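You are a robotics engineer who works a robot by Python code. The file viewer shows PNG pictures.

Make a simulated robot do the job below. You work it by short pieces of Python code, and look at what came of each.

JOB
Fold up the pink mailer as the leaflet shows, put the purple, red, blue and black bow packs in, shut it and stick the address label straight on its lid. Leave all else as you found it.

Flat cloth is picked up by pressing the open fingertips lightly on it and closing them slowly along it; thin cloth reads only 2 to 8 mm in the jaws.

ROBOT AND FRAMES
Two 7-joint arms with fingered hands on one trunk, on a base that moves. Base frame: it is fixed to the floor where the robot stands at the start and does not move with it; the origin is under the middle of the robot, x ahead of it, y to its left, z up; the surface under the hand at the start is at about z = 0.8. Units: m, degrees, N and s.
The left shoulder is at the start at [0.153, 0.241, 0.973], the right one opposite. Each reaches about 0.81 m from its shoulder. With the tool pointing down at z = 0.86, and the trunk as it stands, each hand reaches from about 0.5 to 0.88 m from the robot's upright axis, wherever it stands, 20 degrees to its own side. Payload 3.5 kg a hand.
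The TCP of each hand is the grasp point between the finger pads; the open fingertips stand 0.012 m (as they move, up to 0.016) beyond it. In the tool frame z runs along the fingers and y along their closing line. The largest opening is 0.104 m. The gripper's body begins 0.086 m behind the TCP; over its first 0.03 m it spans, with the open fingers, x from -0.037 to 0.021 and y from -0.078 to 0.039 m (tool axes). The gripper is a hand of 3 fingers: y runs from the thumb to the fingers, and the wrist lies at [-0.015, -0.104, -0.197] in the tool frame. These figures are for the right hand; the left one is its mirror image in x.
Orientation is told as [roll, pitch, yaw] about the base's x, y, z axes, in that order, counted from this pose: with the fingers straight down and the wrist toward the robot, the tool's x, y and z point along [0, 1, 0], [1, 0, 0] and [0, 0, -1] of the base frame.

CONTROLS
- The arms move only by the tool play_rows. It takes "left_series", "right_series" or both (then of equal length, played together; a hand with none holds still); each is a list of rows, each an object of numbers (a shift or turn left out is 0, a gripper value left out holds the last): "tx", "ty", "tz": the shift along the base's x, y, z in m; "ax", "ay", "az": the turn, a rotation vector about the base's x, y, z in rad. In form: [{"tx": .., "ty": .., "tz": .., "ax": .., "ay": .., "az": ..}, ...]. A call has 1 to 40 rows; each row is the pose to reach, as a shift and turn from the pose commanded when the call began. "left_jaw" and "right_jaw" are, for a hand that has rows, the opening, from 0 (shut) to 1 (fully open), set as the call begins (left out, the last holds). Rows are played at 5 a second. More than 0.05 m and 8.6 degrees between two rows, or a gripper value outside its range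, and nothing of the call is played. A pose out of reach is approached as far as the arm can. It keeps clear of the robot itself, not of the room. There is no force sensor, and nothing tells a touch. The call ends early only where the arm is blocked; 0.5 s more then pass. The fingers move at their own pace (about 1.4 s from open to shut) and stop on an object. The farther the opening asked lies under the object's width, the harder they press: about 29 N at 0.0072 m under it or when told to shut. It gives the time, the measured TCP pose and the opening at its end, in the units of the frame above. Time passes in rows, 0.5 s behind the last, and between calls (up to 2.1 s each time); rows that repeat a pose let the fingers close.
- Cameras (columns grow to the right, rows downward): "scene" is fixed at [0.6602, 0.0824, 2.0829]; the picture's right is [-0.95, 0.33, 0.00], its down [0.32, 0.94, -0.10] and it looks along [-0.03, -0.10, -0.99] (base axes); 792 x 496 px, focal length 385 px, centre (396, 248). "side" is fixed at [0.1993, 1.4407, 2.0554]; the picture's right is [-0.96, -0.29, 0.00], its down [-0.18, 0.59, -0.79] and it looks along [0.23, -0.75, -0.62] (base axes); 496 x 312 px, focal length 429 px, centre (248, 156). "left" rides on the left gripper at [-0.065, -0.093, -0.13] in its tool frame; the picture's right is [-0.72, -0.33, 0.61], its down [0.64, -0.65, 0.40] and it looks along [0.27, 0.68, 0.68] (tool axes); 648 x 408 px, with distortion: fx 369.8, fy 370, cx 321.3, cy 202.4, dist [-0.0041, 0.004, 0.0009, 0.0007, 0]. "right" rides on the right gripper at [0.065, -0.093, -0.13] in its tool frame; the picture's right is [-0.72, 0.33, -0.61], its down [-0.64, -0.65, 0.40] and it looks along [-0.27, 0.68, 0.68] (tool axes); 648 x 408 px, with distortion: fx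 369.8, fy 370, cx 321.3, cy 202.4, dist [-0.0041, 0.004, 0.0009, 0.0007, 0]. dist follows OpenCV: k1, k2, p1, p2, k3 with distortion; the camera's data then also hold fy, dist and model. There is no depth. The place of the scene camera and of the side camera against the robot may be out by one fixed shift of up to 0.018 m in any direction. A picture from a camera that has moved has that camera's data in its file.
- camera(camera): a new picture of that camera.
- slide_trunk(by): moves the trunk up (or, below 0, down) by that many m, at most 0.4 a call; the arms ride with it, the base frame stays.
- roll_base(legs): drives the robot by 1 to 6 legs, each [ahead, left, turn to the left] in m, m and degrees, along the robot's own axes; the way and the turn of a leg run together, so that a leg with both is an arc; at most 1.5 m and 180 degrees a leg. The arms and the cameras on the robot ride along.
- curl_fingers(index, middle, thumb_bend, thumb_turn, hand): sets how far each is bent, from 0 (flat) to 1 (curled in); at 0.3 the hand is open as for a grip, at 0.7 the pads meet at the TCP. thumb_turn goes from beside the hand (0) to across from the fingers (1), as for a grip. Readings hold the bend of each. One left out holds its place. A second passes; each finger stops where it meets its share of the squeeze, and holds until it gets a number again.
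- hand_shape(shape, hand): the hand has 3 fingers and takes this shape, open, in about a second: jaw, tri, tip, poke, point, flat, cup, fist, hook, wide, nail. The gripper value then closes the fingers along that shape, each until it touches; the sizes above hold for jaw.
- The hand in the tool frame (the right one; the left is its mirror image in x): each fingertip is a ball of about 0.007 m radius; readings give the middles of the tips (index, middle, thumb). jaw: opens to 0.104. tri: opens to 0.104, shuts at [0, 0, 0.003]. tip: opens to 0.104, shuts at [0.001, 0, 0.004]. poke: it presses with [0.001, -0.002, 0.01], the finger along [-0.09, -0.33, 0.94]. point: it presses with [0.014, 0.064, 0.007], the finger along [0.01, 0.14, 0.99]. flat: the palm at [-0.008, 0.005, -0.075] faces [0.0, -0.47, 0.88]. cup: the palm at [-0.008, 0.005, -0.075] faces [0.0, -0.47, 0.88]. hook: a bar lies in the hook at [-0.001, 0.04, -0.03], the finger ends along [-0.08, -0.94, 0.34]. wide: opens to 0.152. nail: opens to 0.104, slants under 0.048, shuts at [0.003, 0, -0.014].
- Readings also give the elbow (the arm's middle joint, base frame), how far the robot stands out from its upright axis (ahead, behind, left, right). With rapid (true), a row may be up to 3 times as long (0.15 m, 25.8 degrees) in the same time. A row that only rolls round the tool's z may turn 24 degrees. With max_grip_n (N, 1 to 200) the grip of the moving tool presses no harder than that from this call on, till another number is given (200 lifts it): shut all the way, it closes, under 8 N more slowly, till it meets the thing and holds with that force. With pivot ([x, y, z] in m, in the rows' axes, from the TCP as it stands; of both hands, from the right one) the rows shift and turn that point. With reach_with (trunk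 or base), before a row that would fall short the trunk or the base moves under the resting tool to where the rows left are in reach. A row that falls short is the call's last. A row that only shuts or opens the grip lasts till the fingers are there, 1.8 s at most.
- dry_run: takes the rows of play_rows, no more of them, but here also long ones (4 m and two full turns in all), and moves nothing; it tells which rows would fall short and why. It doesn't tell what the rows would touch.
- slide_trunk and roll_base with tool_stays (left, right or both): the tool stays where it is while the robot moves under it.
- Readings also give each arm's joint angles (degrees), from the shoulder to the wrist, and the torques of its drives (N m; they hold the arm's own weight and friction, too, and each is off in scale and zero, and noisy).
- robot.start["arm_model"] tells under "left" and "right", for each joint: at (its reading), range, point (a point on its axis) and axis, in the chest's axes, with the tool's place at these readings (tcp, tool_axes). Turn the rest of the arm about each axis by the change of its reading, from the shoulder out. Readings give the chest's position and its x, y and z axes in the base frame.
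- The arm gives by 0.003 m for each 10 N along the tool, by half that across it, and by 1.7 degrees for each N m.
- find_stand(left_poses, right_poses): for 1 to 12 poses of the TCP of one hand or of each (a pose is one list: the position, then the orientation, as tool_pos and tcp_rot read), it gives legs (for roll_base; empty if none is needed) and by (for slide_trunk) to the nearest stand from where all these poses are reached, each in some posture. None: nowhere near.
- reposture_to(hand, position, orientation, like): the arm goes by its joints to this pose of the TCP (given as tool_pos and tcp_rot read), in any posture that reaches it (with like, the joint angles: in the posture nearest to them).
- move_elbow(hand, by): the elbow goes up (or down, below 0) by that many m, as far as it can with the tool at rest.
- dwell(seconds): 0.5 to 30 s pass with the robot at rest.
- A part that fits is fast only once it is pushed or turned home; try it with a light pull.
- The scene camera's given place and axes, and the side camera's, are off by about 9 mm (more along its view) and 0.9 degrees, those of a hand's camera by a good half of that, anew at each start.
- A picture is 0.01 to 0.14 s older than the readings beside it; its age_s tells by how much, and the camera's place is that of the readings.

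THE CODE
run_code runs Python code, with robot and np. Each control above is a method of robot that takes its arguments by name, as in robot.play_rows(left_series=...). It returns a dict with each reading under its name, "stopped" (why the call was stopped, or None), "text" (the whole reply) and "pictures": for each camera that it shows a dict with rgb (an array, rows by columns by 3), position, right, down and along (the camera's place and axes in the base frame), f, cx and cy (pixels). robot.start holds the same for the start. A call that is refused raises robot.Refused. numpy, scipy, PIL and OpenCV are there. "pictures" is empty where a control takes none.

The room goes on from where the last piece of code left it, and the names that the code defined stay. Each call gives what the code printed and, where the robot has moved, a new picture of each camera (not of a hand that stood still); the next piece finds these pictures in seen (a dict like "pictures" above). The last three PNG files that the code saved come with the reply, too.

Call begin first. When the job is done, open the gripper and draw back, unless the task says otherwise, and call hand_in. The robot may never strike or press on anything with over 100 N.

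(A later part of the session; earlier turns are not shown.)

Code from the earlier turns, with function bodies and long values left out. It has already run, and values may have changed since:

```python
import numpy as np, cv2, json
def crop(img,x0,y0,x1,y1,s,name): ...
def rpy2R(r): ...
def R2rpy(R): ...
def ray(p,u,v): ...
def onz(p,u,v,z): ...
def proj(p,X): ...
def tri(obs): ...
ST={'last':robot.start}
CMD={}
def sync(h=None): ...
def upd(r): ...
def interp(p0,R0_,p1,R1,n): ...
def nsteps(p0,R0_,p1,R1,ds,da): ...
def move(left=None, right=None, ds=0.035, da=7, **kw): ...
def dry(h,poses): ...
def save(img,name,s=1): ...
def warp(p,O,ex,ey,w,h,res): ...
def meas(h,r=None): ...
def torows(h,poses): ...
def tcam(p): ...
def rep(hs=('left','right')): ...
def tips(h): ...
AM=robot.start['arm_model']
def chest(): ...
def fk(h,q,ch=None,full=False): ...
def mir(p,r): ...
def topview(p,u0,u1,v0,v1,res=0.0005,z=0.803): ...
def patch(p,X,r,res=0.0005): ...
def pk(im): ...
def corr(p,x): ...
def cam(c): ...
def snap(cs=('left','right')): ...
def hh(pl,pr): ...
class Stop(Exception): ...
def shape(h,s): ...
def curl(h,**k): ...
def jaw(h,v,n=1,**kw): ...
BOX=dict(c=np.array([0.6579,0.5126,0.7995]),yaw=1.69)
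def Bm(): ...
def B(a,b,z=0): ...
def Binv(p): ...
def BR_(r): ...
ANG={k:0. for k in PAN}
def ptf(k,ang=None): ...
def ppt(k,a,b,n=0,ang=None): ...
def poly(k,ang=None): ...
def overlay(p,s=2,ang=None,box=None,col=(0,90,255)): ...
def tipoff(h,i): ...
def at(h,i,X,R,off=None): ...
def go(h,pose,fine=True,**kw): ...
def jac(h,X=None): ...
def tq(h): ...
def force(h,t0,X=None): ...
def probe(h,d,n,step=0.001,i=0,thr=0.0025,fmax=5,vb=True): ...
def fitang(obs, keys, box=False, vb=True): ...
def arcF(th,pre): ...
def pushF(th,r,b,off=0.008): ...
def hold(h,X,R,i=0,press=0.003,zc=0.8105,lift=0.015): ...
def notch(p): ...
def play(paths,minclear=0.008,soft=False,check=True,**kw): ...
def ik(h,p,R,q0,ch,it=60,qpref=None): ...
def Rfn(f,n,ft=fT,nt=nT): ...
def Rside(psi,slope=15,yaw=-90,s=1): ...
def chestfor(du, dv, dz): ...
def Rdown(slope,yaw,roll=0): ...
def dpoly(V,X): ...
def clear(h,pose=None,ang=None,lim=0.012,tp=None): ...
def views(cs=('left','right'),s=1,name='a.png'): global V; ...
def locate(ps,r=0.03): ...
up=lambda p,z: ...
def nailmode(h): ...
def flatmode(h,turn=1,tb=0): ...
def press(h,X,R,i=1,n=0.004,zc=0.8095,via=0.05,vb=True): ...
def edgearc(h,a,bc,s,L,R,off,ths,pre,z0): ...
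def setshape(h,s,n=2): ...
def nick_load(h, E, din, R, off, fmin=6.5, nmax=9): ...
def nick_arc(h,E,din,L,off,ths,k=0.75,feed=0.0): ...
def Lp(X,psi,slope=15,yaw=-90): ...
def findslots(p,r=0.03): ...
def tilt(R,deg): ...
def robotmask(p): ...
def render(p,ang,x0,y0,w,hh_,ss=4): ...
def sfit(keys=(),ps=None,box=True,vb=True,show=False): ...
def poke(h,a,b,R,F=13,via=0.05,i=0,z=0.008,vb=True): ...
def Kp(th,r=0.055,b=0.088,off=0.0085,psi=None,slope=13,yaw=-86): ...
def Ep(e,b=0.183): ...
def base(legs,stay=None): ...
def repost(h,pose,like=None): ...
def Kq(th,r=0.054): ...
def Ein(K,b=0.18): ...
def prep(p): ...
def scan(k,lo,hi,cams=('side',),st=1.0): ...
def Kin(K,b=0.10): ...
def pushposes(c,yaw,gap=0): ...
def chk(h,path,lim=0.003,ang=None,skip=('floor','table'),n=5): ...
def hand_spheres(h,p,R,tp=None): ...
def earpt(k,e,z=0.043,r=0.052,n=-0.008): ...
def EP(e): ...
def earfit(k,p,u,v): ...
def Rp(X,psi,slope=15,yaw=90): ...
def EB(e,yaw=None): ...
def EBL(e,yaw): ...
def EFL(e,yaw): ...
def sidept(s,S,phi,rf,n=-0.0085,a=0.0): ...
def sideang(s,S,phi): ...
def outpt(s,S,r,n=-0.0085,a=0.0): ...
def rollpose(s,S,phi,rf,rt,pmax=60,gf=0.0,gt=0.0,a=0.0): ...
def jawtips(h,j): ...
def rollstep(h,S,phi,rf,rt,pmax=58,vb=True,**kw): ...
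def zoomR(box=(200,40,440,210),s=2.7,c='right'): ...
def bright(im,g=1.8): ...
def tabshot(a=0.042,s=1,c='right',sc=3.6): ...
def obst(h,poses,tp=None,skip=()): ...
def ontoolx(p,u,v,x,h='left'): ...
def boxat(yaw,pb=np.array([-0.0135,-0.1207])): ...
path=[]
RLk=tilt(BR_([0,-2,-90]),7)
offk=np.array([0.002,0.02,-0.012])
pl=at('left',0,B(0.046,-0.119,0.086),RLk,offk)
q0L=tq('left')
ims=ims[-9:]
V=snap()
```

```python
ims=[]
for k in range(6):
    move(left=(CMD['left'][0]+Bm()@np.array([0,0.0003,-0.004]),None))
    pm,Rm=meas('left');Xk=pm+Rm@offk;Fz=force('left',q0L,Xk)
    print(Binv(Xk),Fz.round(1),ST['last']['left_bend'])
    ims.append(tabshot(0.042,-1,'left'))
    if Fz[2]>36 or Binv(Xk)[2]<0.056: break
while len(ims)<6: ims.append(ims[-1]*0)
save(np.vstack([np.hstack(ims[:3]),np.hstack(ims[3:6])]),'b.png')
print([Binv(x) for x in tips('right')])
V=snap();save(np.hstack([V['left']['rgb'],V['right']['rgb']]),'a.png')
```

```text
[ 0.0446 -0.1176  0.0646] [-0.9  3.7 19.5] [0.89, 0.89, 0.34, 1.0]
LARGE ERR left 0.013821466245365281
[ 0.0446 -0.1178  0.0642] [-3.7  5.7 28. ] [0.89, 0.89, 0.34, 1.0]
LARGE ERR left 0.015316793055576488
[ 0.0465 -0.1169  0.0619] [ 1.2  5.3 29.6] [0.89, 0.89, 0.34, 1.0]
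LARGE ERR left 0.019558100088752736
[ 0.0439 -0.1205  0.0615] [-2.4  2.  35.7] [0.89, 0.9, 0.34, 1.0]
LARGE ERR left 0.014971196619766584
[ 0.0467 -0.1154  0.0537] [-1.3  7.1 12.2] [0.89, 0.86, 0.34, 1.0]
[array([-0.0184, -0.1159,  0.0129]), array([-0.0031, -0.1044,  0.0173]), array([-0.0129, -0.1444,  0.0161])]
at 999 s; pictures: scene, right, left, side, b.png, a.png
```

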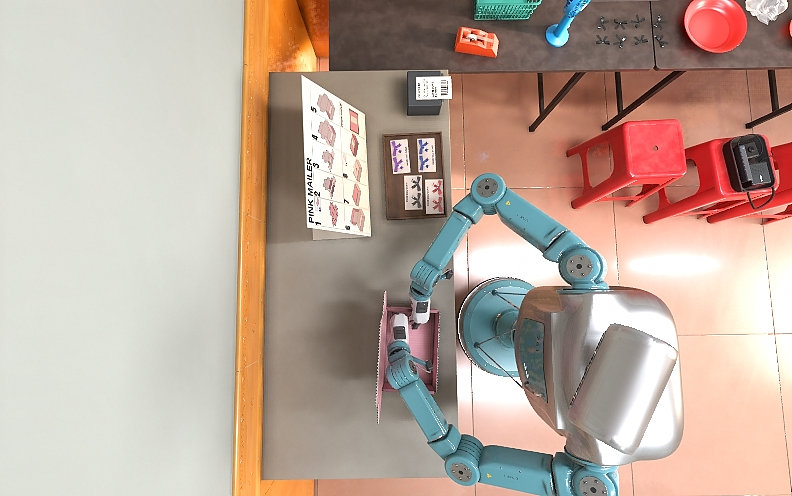

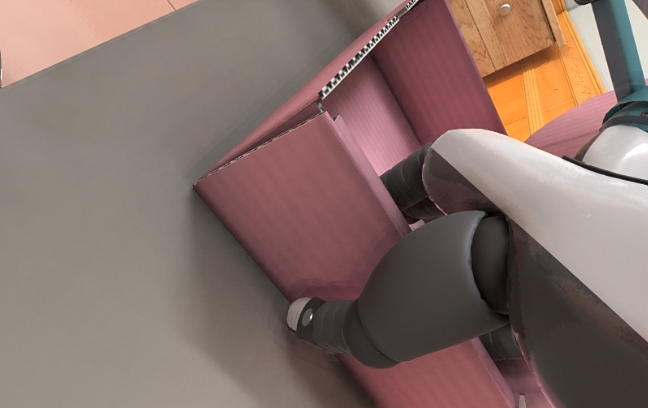

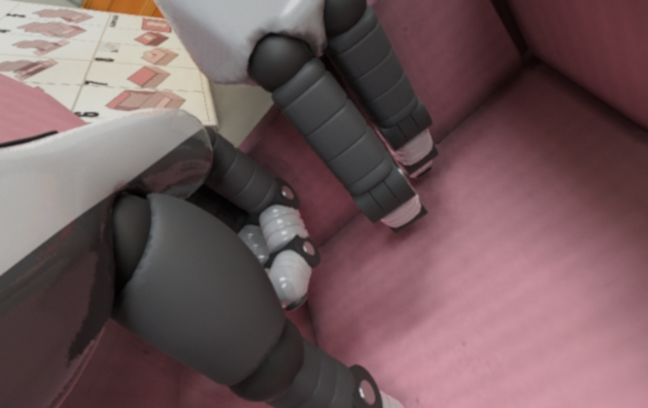

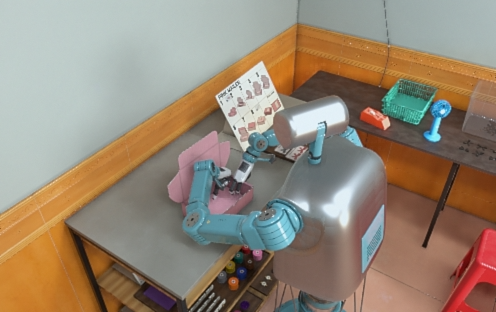

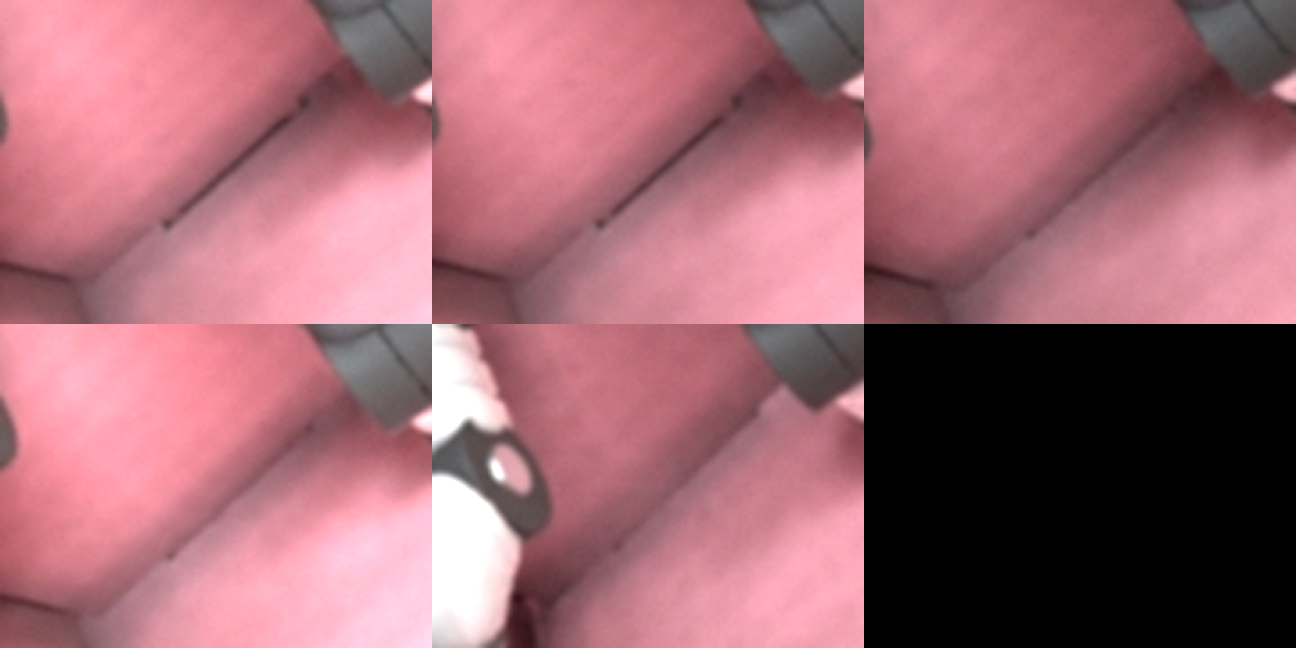

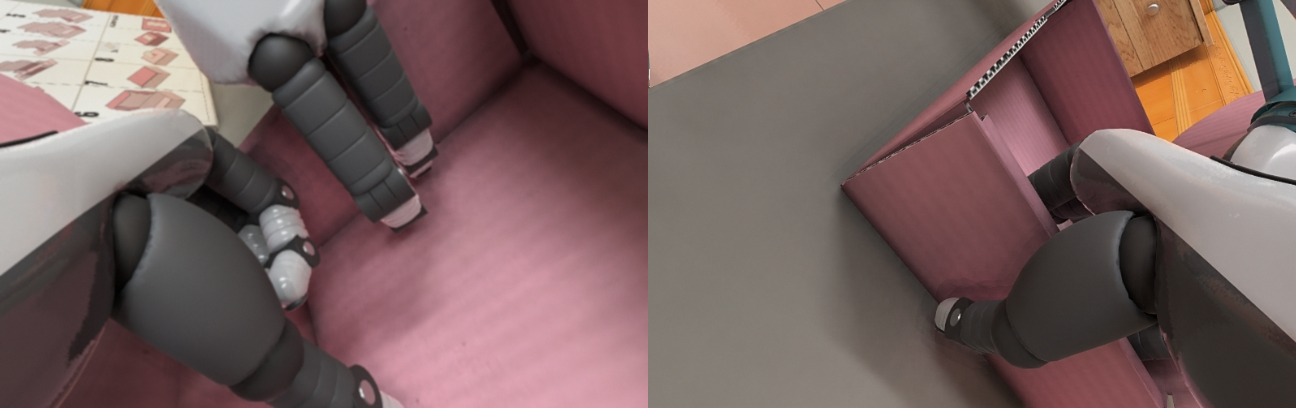

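```python
sync('left')
move(left=[(CMD['left'][0]+Bm()@np.array([0,0.006,0.006]),None),(CMD['left'][0]+Bm()@np.array([0,0.012,0.05]),None)],ds=0.005)
go('left',(B(0.0,0.03,0.15),BR_([0,-12,-80])))
jaw('right',0.4);jaw('right',0.4)
sync('right')
go('right',[up(CMD['right'],0.09),(B(0,-0.2,0.15),BR_([0,-10,88]))])
ANG.update(sideang(-1,90,180));ANG['eKR']=90
sfit(['F','K'])
views();save(bright(V['left']['rgb'],1.2),'b.png',2)
```

```text
LARGE ERR left 0.014728505076618026
LARGE ERR left 0.01465049362171807
fit [0.5571 0.4755 0.8015] -2.22 {'F': np.float64(88.9), 'K': np.float64(88.0)}
at 1007 s; pictures: scene, right, left, side, a.png, b.png
```

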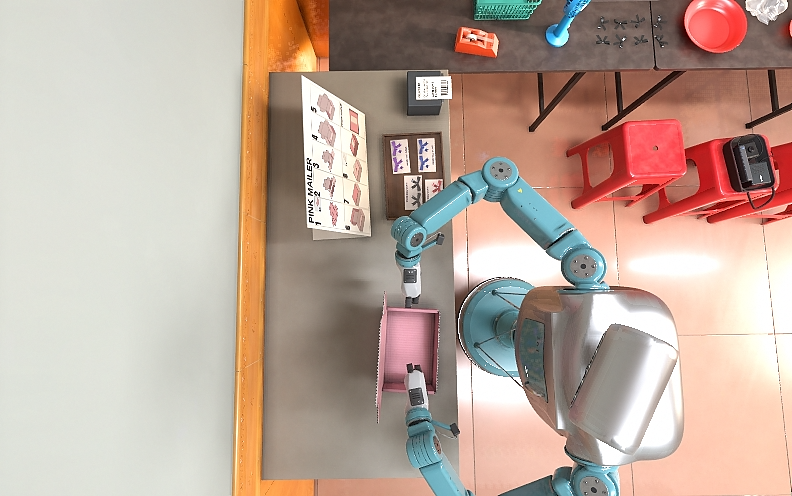

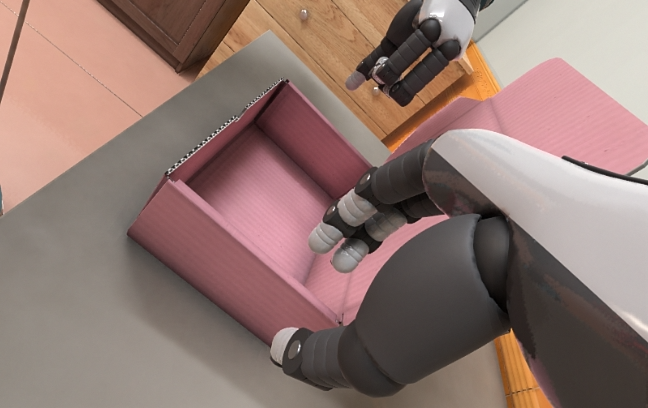

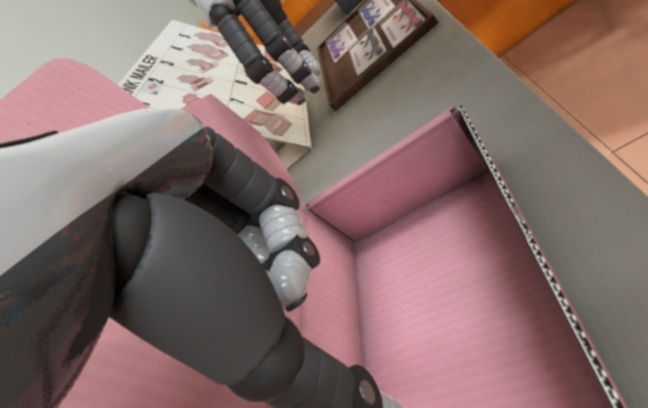

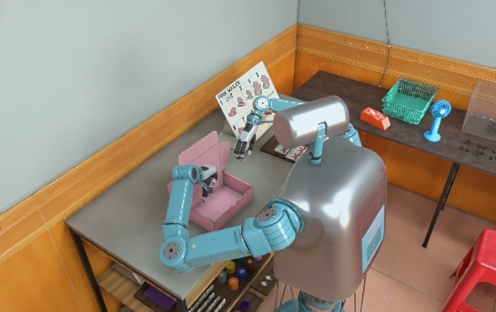

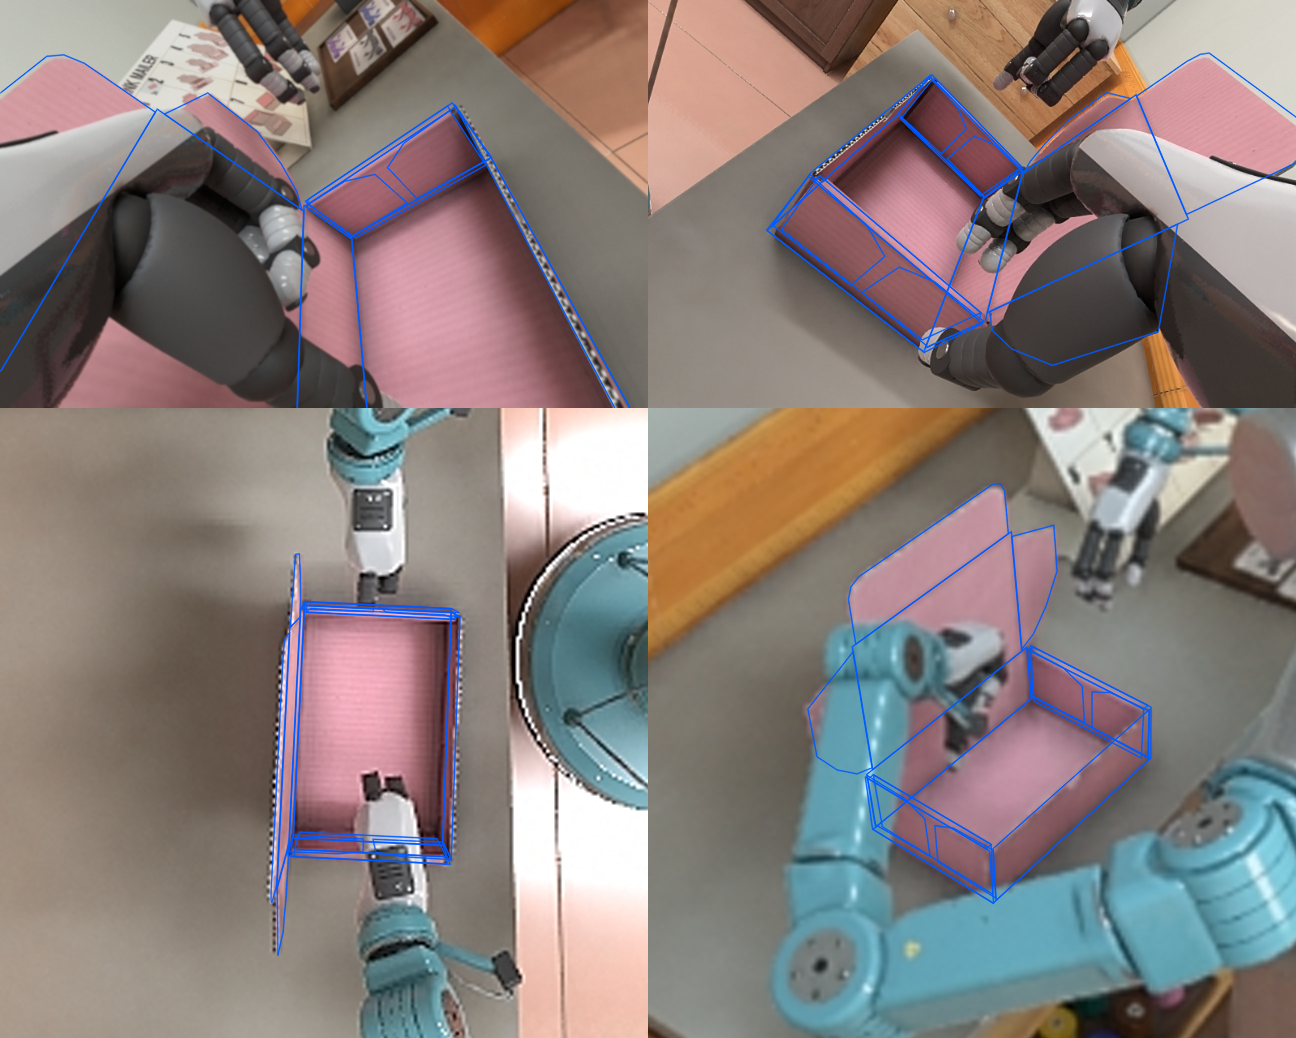

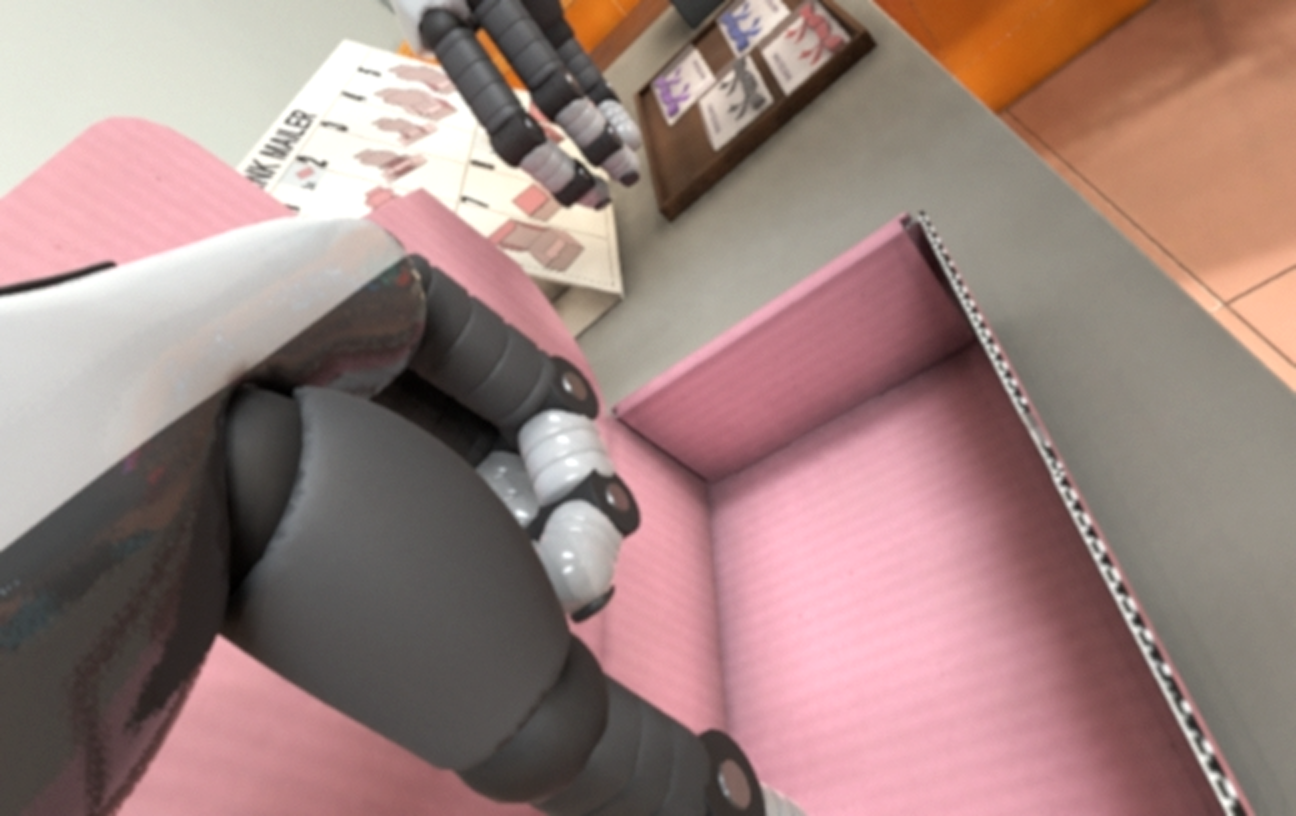

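```python
sync()
BOX['c'][:2]+=[0.002,0.002];ANG['K']=87.5;ANG['wL']=0
go('left',[(B(0.0,0.2,0.16),BR_([0,-15,-88])),(B(0.02,0.28,0.15),BR_([0,-30,-90]))])
setshape('left','point',3)
setshape('right','poke',3)
print(ST['last']['left_fingertips'],ST['last']['right_fingertips'])
ps=cam('scene')
print([onz(ps,*x).round(3) for x in [(370,236,0.80),(365,117,0.80),(307,228,1.06),(302,76,1.06)]])
views()
```

```text
left point [0.29, 1.0, 0.99, 0.87] [[-0.0146, 0.0629, 0.0001], [0.0096, -0.0067, -0.0578], [-0.0181, 0.0308, -0.0255]]
right poke [0.71, 0.93, 1.0, 1.0] [[0.0021, -0.0001, 0.0028], [-0.0093, -0.0037, -0.0468], [0.006, -0.0032, -0.0418]]
[[-0.0146, 0.0629, 0.0001], [0.0096, -0.0067, -0.0578], [-0.0181, 0.0308, -0.0255]] [[0.0021, -0.0001, 0.0028], [-0.0093, -0.0037, -0.0468], [0.006, -0.0032, -0.0418]]
[array([0.691, 0.119, 0.8  ]), array([ 0.714, -0.292,  0.8  ]), array([0.84 , 0.133, 1.06 ]), array([ 0.867, -0.289,  1.06 ])]
at 1020 s; pictures: scene, right, left, side, a.png
```

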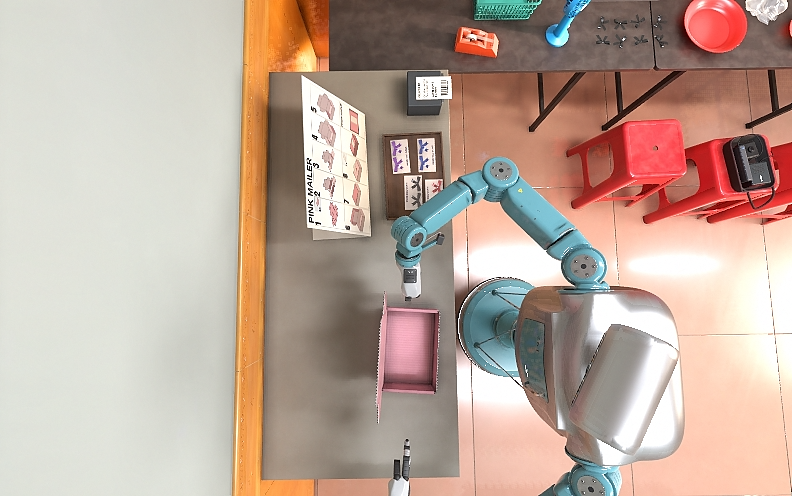

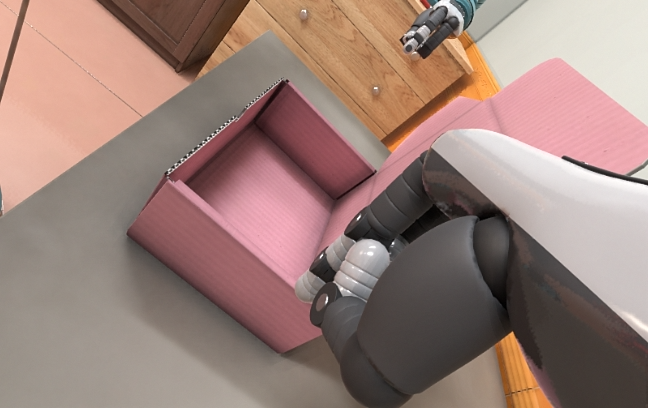

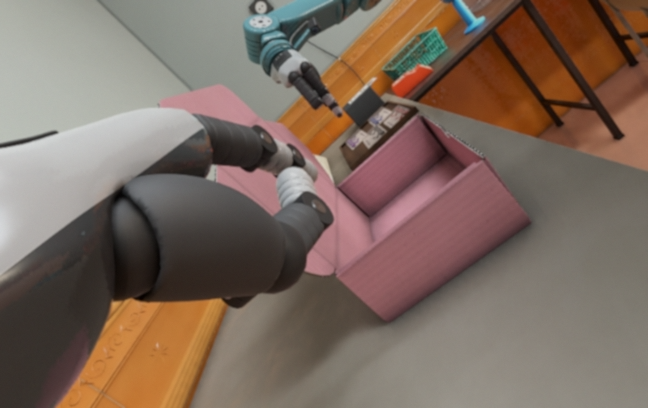

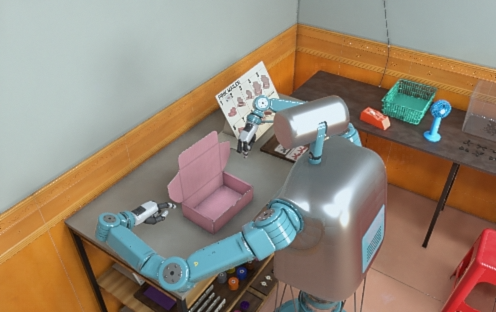

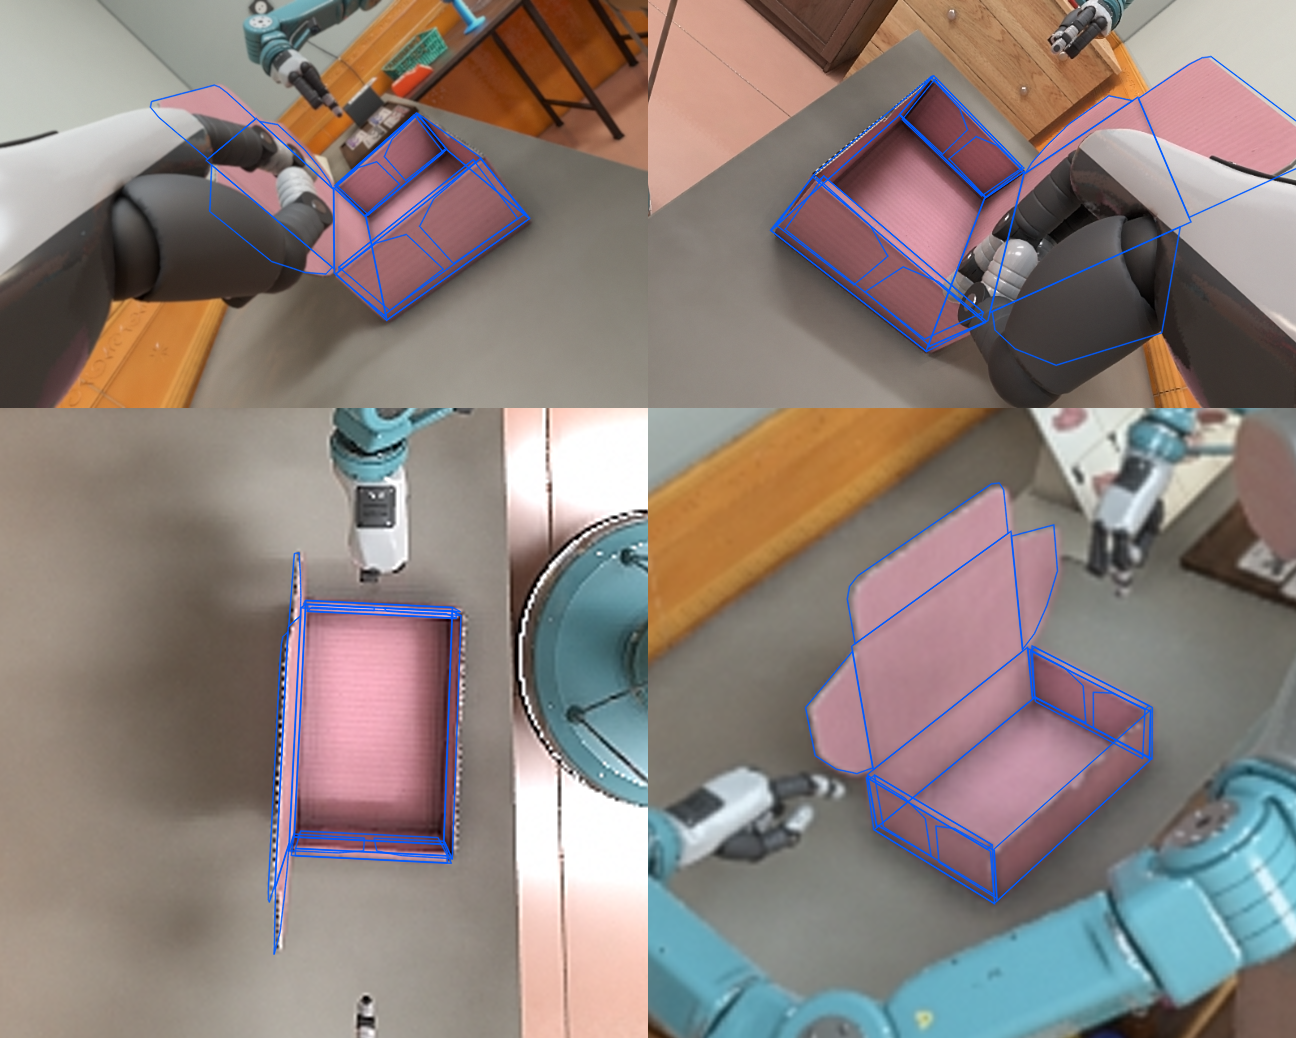

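```python
ANG['K']=88
def Mcr(th): return np.where(th<18,th,18+0.22*(th-18))
def wingstate(th,r=0.037,hh_=0.048):
    lam=float(0.65*Mcr(th)*(hh_/r)*np.cos(np.radians(th)));return lam*(0.7 if lam>0 else 0.45)
def wingpose(h,th,r=0.037,hh_=0.048,gap=0.0,lid0=0.0,pit=-40,yw=None):
    s=1 if h=='left' else -1;k='wL' if s>0 else 'wR'
    ang=dict(ANG,**{'lid':lid0+wingstate(th,r,hh_),k:th})
    X=ppt(k,0.1515+hh_,s*(0.1125+r),-0.0085-gap,ang)
    yw=np.interp(th,[0,60,135],[100,92,75]) if yw is None else yw
    return at(h,0,X,BR_([0,pit,-s*yw])),ang
RHR=BR_([0,-11,75])
ph=at('right',0,B(0.0,-0.015,0.008),RHR)
print(chk('right',[up(ph,0.14),ph]),clear('right',up(ph,-0.005),dict(ANG,lid=14),0.02))
path=[]
for th in (0,20,45,70,90,110,135):
    q,ang=wingpose('left',th);path.append(q)
    print(th,round(ang['lid'],1),Binv(q[0]+q[1]@tipoff('left',0)),clear('left',q,ang,0.008),round(hh(q,ph),3),clear('right',ph,ang,0.02))
q0,_=wingpose('left',0,gap=0.012)
pre=[(q0[0]+Bm()@np.array([0,0.07,0.01]),q0[1]),q0]
print(chk('left',pre),dry('left',pre+path)[:200])
```

```text
right contacts {} | every row is in reach
True ['floor-idx13 -5', 'F-cam7 17', 'SR-cam7 19', 'TR-cam7 19', 'IR-cam7 19', 'table-idx13 -2']
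0 0.0 [0.0922 0.1495 0.1196] ['wL-idx13 1'] 0.153 ['floor-idx13 0', 'table-idx13 3']
20 10.2 [0.0705 0.1502 0.1188] ['wL-idx13 1'] 0.144 ['floor-idx13 0', 'table-idx13 3']
45 10.0 [0.0554 0.1447 0.1167] ['wL-idx13 1'] 0.134 ['floor-idx13 0', 'table-idx13 3']
70 5.9 [0.0469 0.1331 0.1177] ['wL-idx13 1'] 0.121 ['floor-idx13 0', 'table-idx13 3']
90 0.0 [0.0467 0.121  0.1212] ['wL-idx13 0'] 0.109 ['floor-idx13 0', 'table-idx13 3']
110 -5.0 [0.0504 0.1078 0.1242] ['wL-idx13 1'] 0.099 ['floor-idx13 0', 'table-idx13 3']
135 -11.7 [0.0622 0.0923 0.1262] ['wL-idx13 1'] 0.09 ['floor-idx13 0', 'table-idx13 3']
left contacts {} | left hand would fall short: row 1, 2 (row 1: the arm is stretched; short by 0.067 m and 8.0 degrees; the last pose is in reach with the trunk moved by -0.2 m; with reach_with the robot looks for a place from which the rows are in 
False left hand would fall short: row 1, 2, 3, 4 (row 1: the arm is stretched; short by 0.067 m and 8.0 degrees; another posture of the arm reaches the last pose; with reach_with the robot looks for a place
at 1020 s; pictures: scene, side
```

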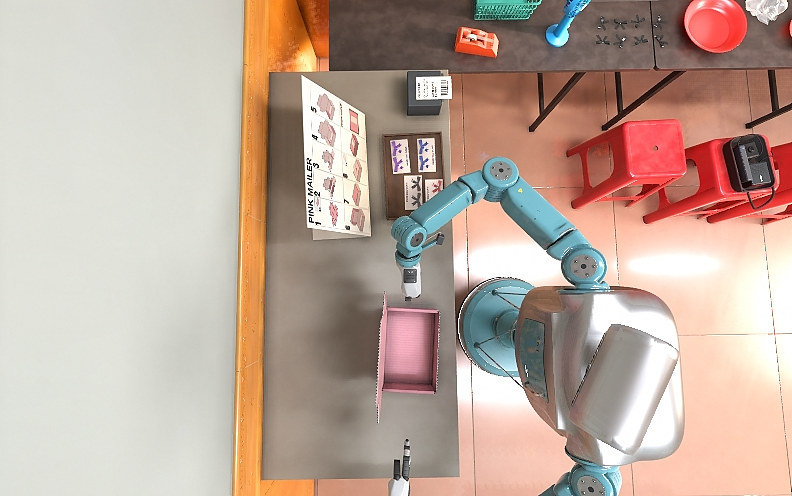

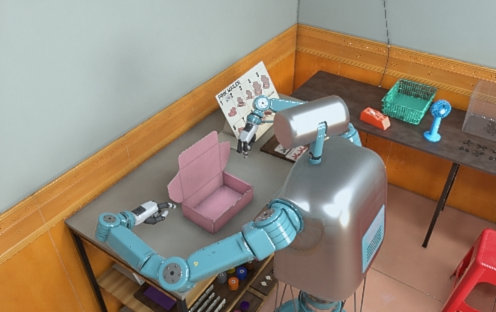

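```python
print(chest()); rep()
print([ (j['range']) for j in robot.start['arm_model']['left']['joints']] if 'joints' in robot.start['arm_model']['left'] else robot.start['arm_model']['left'].keys())
```

```text
(array([0.1361, 0.4781, 1.15  ]), array([[ 0.9843, -0.013 ,  0.176 ],
       [ 0.0127,  0.9999,  0.0023],
       [-0.176 ,  0.    ,  0.9844]]))
left pos [0.5908 0.7568 0.9516] rpy [  0.1 -30.  -92.1] gap 0.0 err [0.0009 0.0002 0.0001] aerr [-0.  -0.1  0.2] 
   q [63.5, 48.3, -37.7, 65.7, 125.9, -93.1, -80.8] elb [0.3341 0.9319 1.0379] bend [0.29, 1.0, 0.99, 0.87]
right pos [0.561  0.291  0.9508] rpy [ -0.3 -10.2  90. ] gap 0.0 err [-0.      0.0001  0.0002] aerr [ 0.  -0.1 -0. ] 
   q [74.8, 55.1, -58.9, 97.8, 114.2, -71.8, -54.2] elb [0.3416 0.0043 1.0757] bend [0.71, 0.93, 1.0, 1.0]
dict_keys(['at', 'range', 'point', 'axis', 'slides', 'tcp', 'tool_axes'])
at 1020 s; pictures: none, as the robot has not moved
```

```python
print(AM['left']['range'])
def qnow(h): return np.array(ST['last'][h+'_joint_angles'] if h+'_joint_angles' in ST['last'] else [v for k,v in ST['last'].items() if k.startswith(h) and 'joint' in k and 'torq' not in k][0])
print(qnow('left'))
cp,cR=chest()
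for dz in (0,-0.08):
  for du,dv in [(0,0),(0.025,0),(0.025,0.08)]:
    for pit,yw in [(-40,90),(-30,90),(-30,85)]:
        ch=(cp+[du,dv,dz],cR);q0,_=wingpose('left',0,gap=0.012,pit=pit,yw=yw);q0=(q0[0]+Bm()@np.array([0,0.045,0.0]),q0[1])
        q,e=ik('left',*q0,qnow('left'),ch);print(dz,du,dv,pit,yw,q.round(),round(e,1))
```

```text
[[-66.0, 170.0], [-23.0, 147.0], [-147.0, 147.0], [2.0, 144.0], [-164.0, 164.0], [-115.0, 115.0], [-172.0, 172.0]]
[ 63.5  48.3 -37.7  65.7 125.9 -93.1 -80.8]
0 0 0 -40 90 [  78.   23.  -45.   11.  123.  -98. -109.] 23.5
0 0 0 -30 90 [  83.   22.  -49.   11.  118.  -98. -106.] 13.8
0 0 0 -30 85 [  82.   23.  -47.   11.  117.  -97. -104.] 2.3
0 0.025 0 -40 90 [  78.   23.  -48.   11.  126. -101. -109.] 9.7
0 0.025 0 -30 90 [  80.   24.  -45.   17.  115. -100. -104.] 0.0
0 0.025 0 -30 85 [ 70.  33. -41.  41. 118. -91. -91.] 0.0
0 0.025 0.08 -40 90 [ 70.  20. -37.  29. 118. -93. -98.] 0.0
0 0.025 0.08 -30 90 [ 70.  25. -43.  43. 115. -87. -89.] 0.0
0 0.025 0.08 -30 85 [ 65.  30. -40.  55. 114. -81. -82.] 0.0
-0.08 0 0 -40 90 [  86.   23.  -45.   11.  123. -103. -101.] 12.2
-0.08 0 0 -30 90 [  90.   22.  -48.   11.  116. -103.  -99.] 5.8
-0.08 0 0 -30 85 [ 82.  30. -44.  32. 118. -95. -87.] 0.0
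-0.08 0.025 0 -40 90 [  80.   28.  -40.   24.  123. -103.  -95.] 0.0
-0.08 0.025 0 -30 90 [ 81.  32. -47.  37. 122. -98. -88.] 0.0
-0.08 0.025 0 -30 85 [ 75.  37. -42.  50. 121. -91. -80.] 0.0
-0.08 0.025 0.08 -40 90 [ 71.  26. -36.  46. 121. -90. -83.] 0.0
-0.08 0.025 0.08 -30 90 [ 76.  29. -43.  52. 118. -88. -77.] 0.0
-0.08 0.025 0.08 -30 85 [ 71.  33. -40.  62. 116. -82. -71.] 0.0
at 1020 s; pictures: none, as the robot has not moved
```

```python
r=upd(robot.slide_trunk(by=-0.08,tool_stays='both'));sync();print([l for l in r['text'].split('\n') if 'short' in l])
base([[0.025,0.05,0]],stay='both')
rep();print(chest()[0])
sfit(vb=True);BOX['c'][:2]+=[0.002,0.002]
WP=dict(pit=-32)
def wyaw(th): return np.interp(th,[0,60,135],[89,88,75])
path=[wingpose('left',th,yw=wyaw(th),**WP)[0] for th in (0,20,45,70,90,110,135)]
for th,q in zip((0,20,45),path): print(th,clear('left',q,wingpose('left',th)[1],0.008))
q0,_=wingpose('left',0,gap=0.012,yw=89,**WP)
pre=[(q0[0]+Bm()@np.array([0,0.05,0.0]),q0[1]),q0]
ph=at('right',0,B(0.0,-0.015,0.008),RHR)
print(chk('right',[up(ph,0.14),ph]))
print(chk('left',pre),dry('left',pre+path)[:200])
```

```text
[]
base [0.0991 0.5304] 0.7 []
left pos [0.5907 0.7566 0.9518] rpy [  0.  -30.  -92.2] gap 0.0 err [0. 0. 0.] aerr [0. 0. 0.] 
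   q [66.2, 56.2, -33.3, 92.5, 130.4, -82.9, -61.9] elb [0.3586 1.0114 0.975 ] bend [0.29, 1.0, 0.99, 0.87]
right pos [0.5611 0.2915 0.9511] rpy [ -0.3 -10.2  90. ] gap 0.0 err [0. 0. 0.] aerr [0. 0. 0.] 
   q [82.2, 67.5, -50.3, 107.3, 123.4, -79.6, -49.9] elb [0.3482 0.0197 1.0343] bend [0.71, 0.93, 1.0, 1.0]
[0.1889 0.5279 1.0732]
fit [0.5565 0.4765 0.8015] -2.16 {}
0 ['wL-idx11 -0']
20 ['wL-idx13 1']
45 ['wL-idx13 0']
right contacts {} | every row is in reach
True
left contacts {} | every row is in reach
True every row is in reach
left fingertips at the last pose, as now bent (base frame): [[0.772, 0.342, 0.927], [0.804, 0.429, 0.939], [0.771, 0.383, 0.932]]
at 1024 s; pictures: scene, side
```

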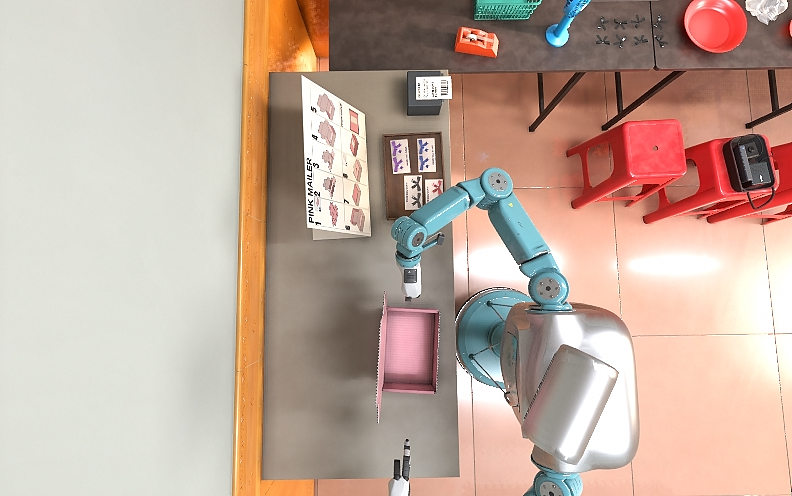

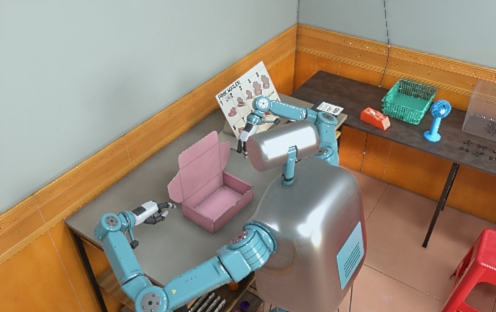

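```python
go('right',[up(ph,0.14),up(ph,0.05)])
poke('right',0.0,-0.015,RHR,F=20,via=0)
go('left',pre)
play({'left':[wingpose('left',th,yw=wyaw(th),**WP)[0] for th in [0,4,8,12,16,20,26,32,38,45]]})
ANG.update(wingpose('left',45)[1]);print(Binv(tips('left')[0]),tipoff('left',0))
views(name='b.png')
play({'left':[wingpose('left',th,yw=wyaw(th),**WP)[0] for th in range(50,91,5)]})
ANG.update(wingpose('left',90)[1]);print(Binv(tips('left')[0]),tipoff('left',0))
views()
```

```text
LARGE ERR right 0.012811082546831035
poke [-0.0002 -0.0134  0.0072] [ 0.0032 -0.0025  0.0019] [-2.  -3.1 23.1]
[0.0609 0.1455 0.1175] [-0.0128  0.0612  0.    ]
[0.0448 0.1191 0.1226] [-0.0143  0.063  -0.0002]
at 1038 s; pictures: scene, right, left, side, b.png, a.png
```

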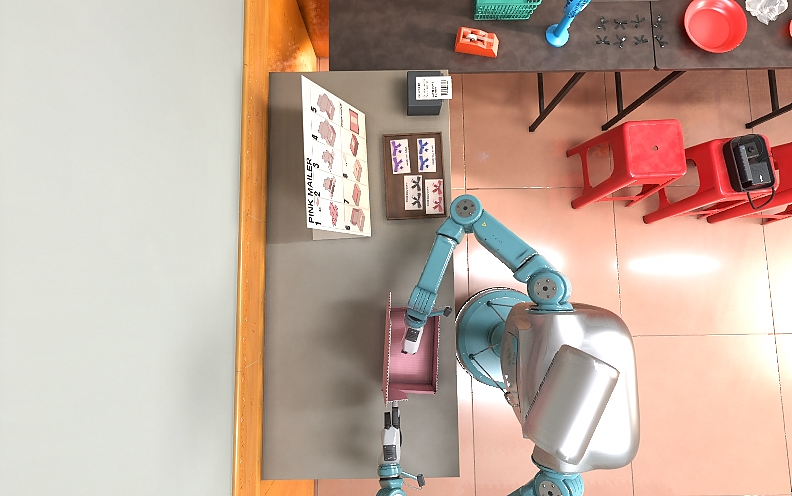

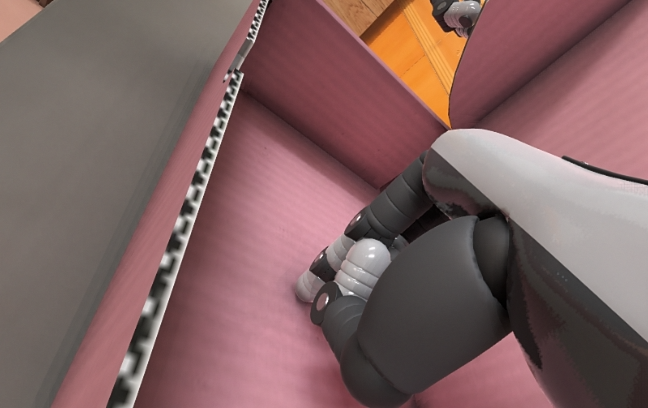

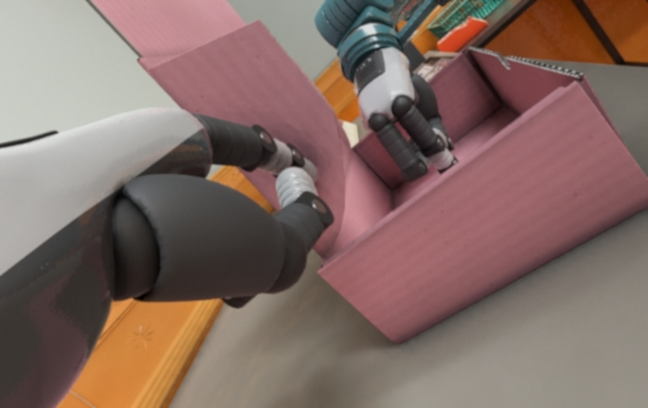

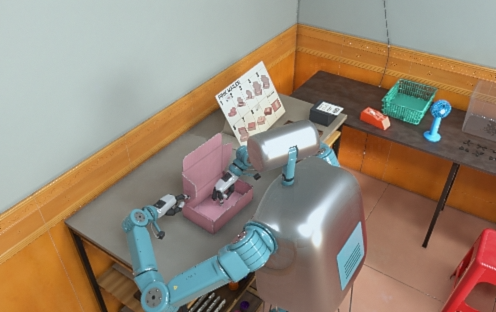

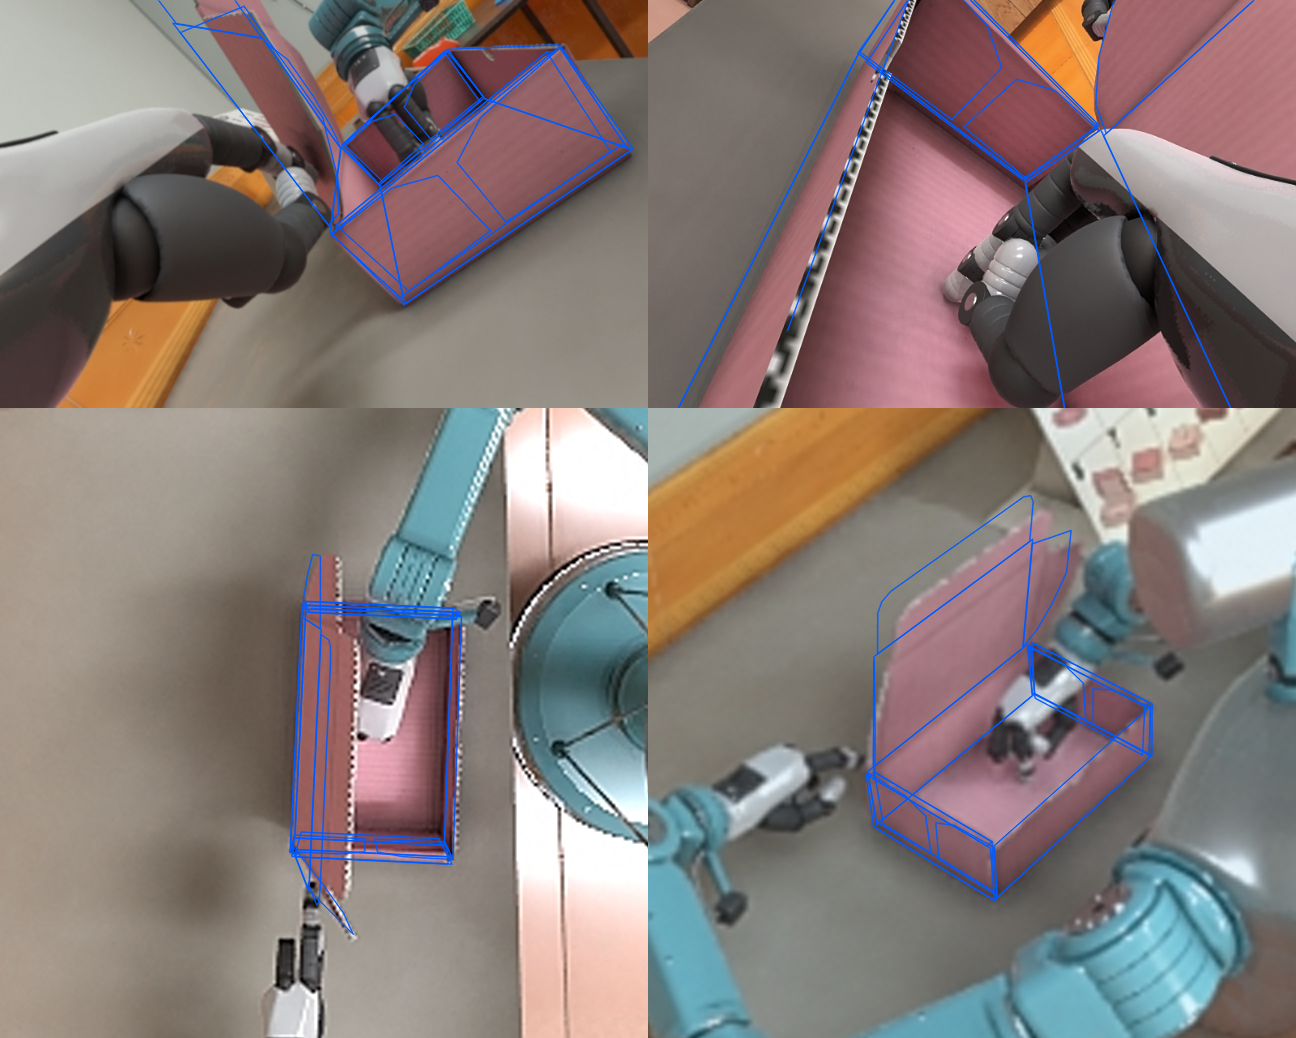

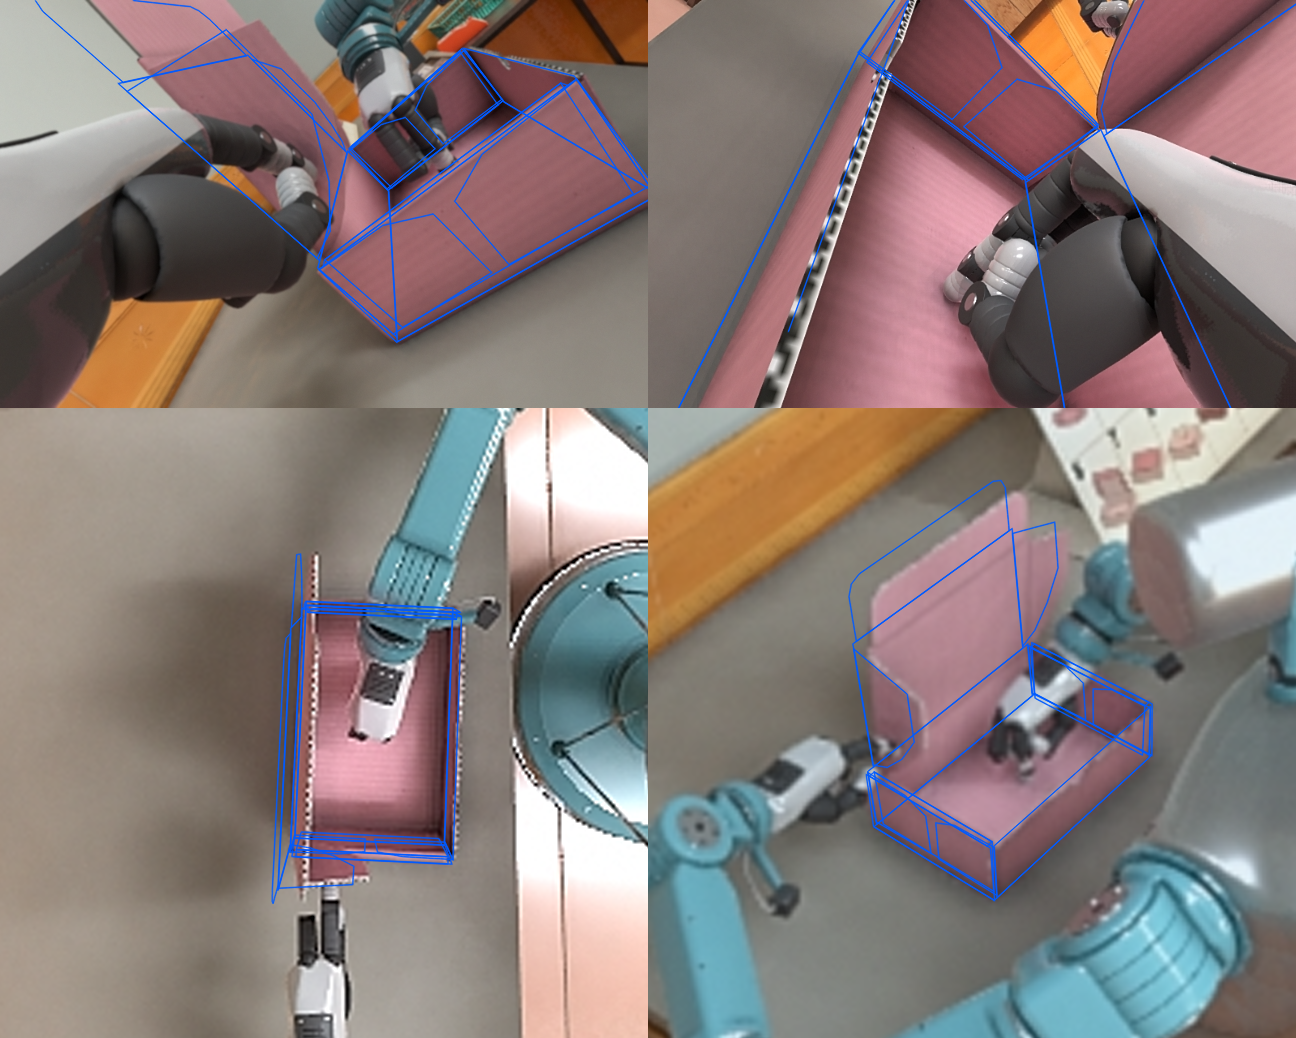

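```python
play({'left':[wingpose('left',th,yw=wyaw(th),lid0=4,r=0.039,**WP)[0] for th in range(95,131,5)]})
ANG.update(wingpose('left',130,lid0=4)[1]);print(Binv(tips('left')[0]),tipoff('left',0))
sfit(['lid','wL'],box=False)
views()
```

```text
[0.0538 0.0947 0.1256] [-0.013   0.062  -0.0009]
fit [0.5585 0.4785 0.8015] -2.16 {'lid': np.float64(0.0), 'wL': np.float64(141.7)}
at 1040 s; pictures: scene, left, side, a.png
```

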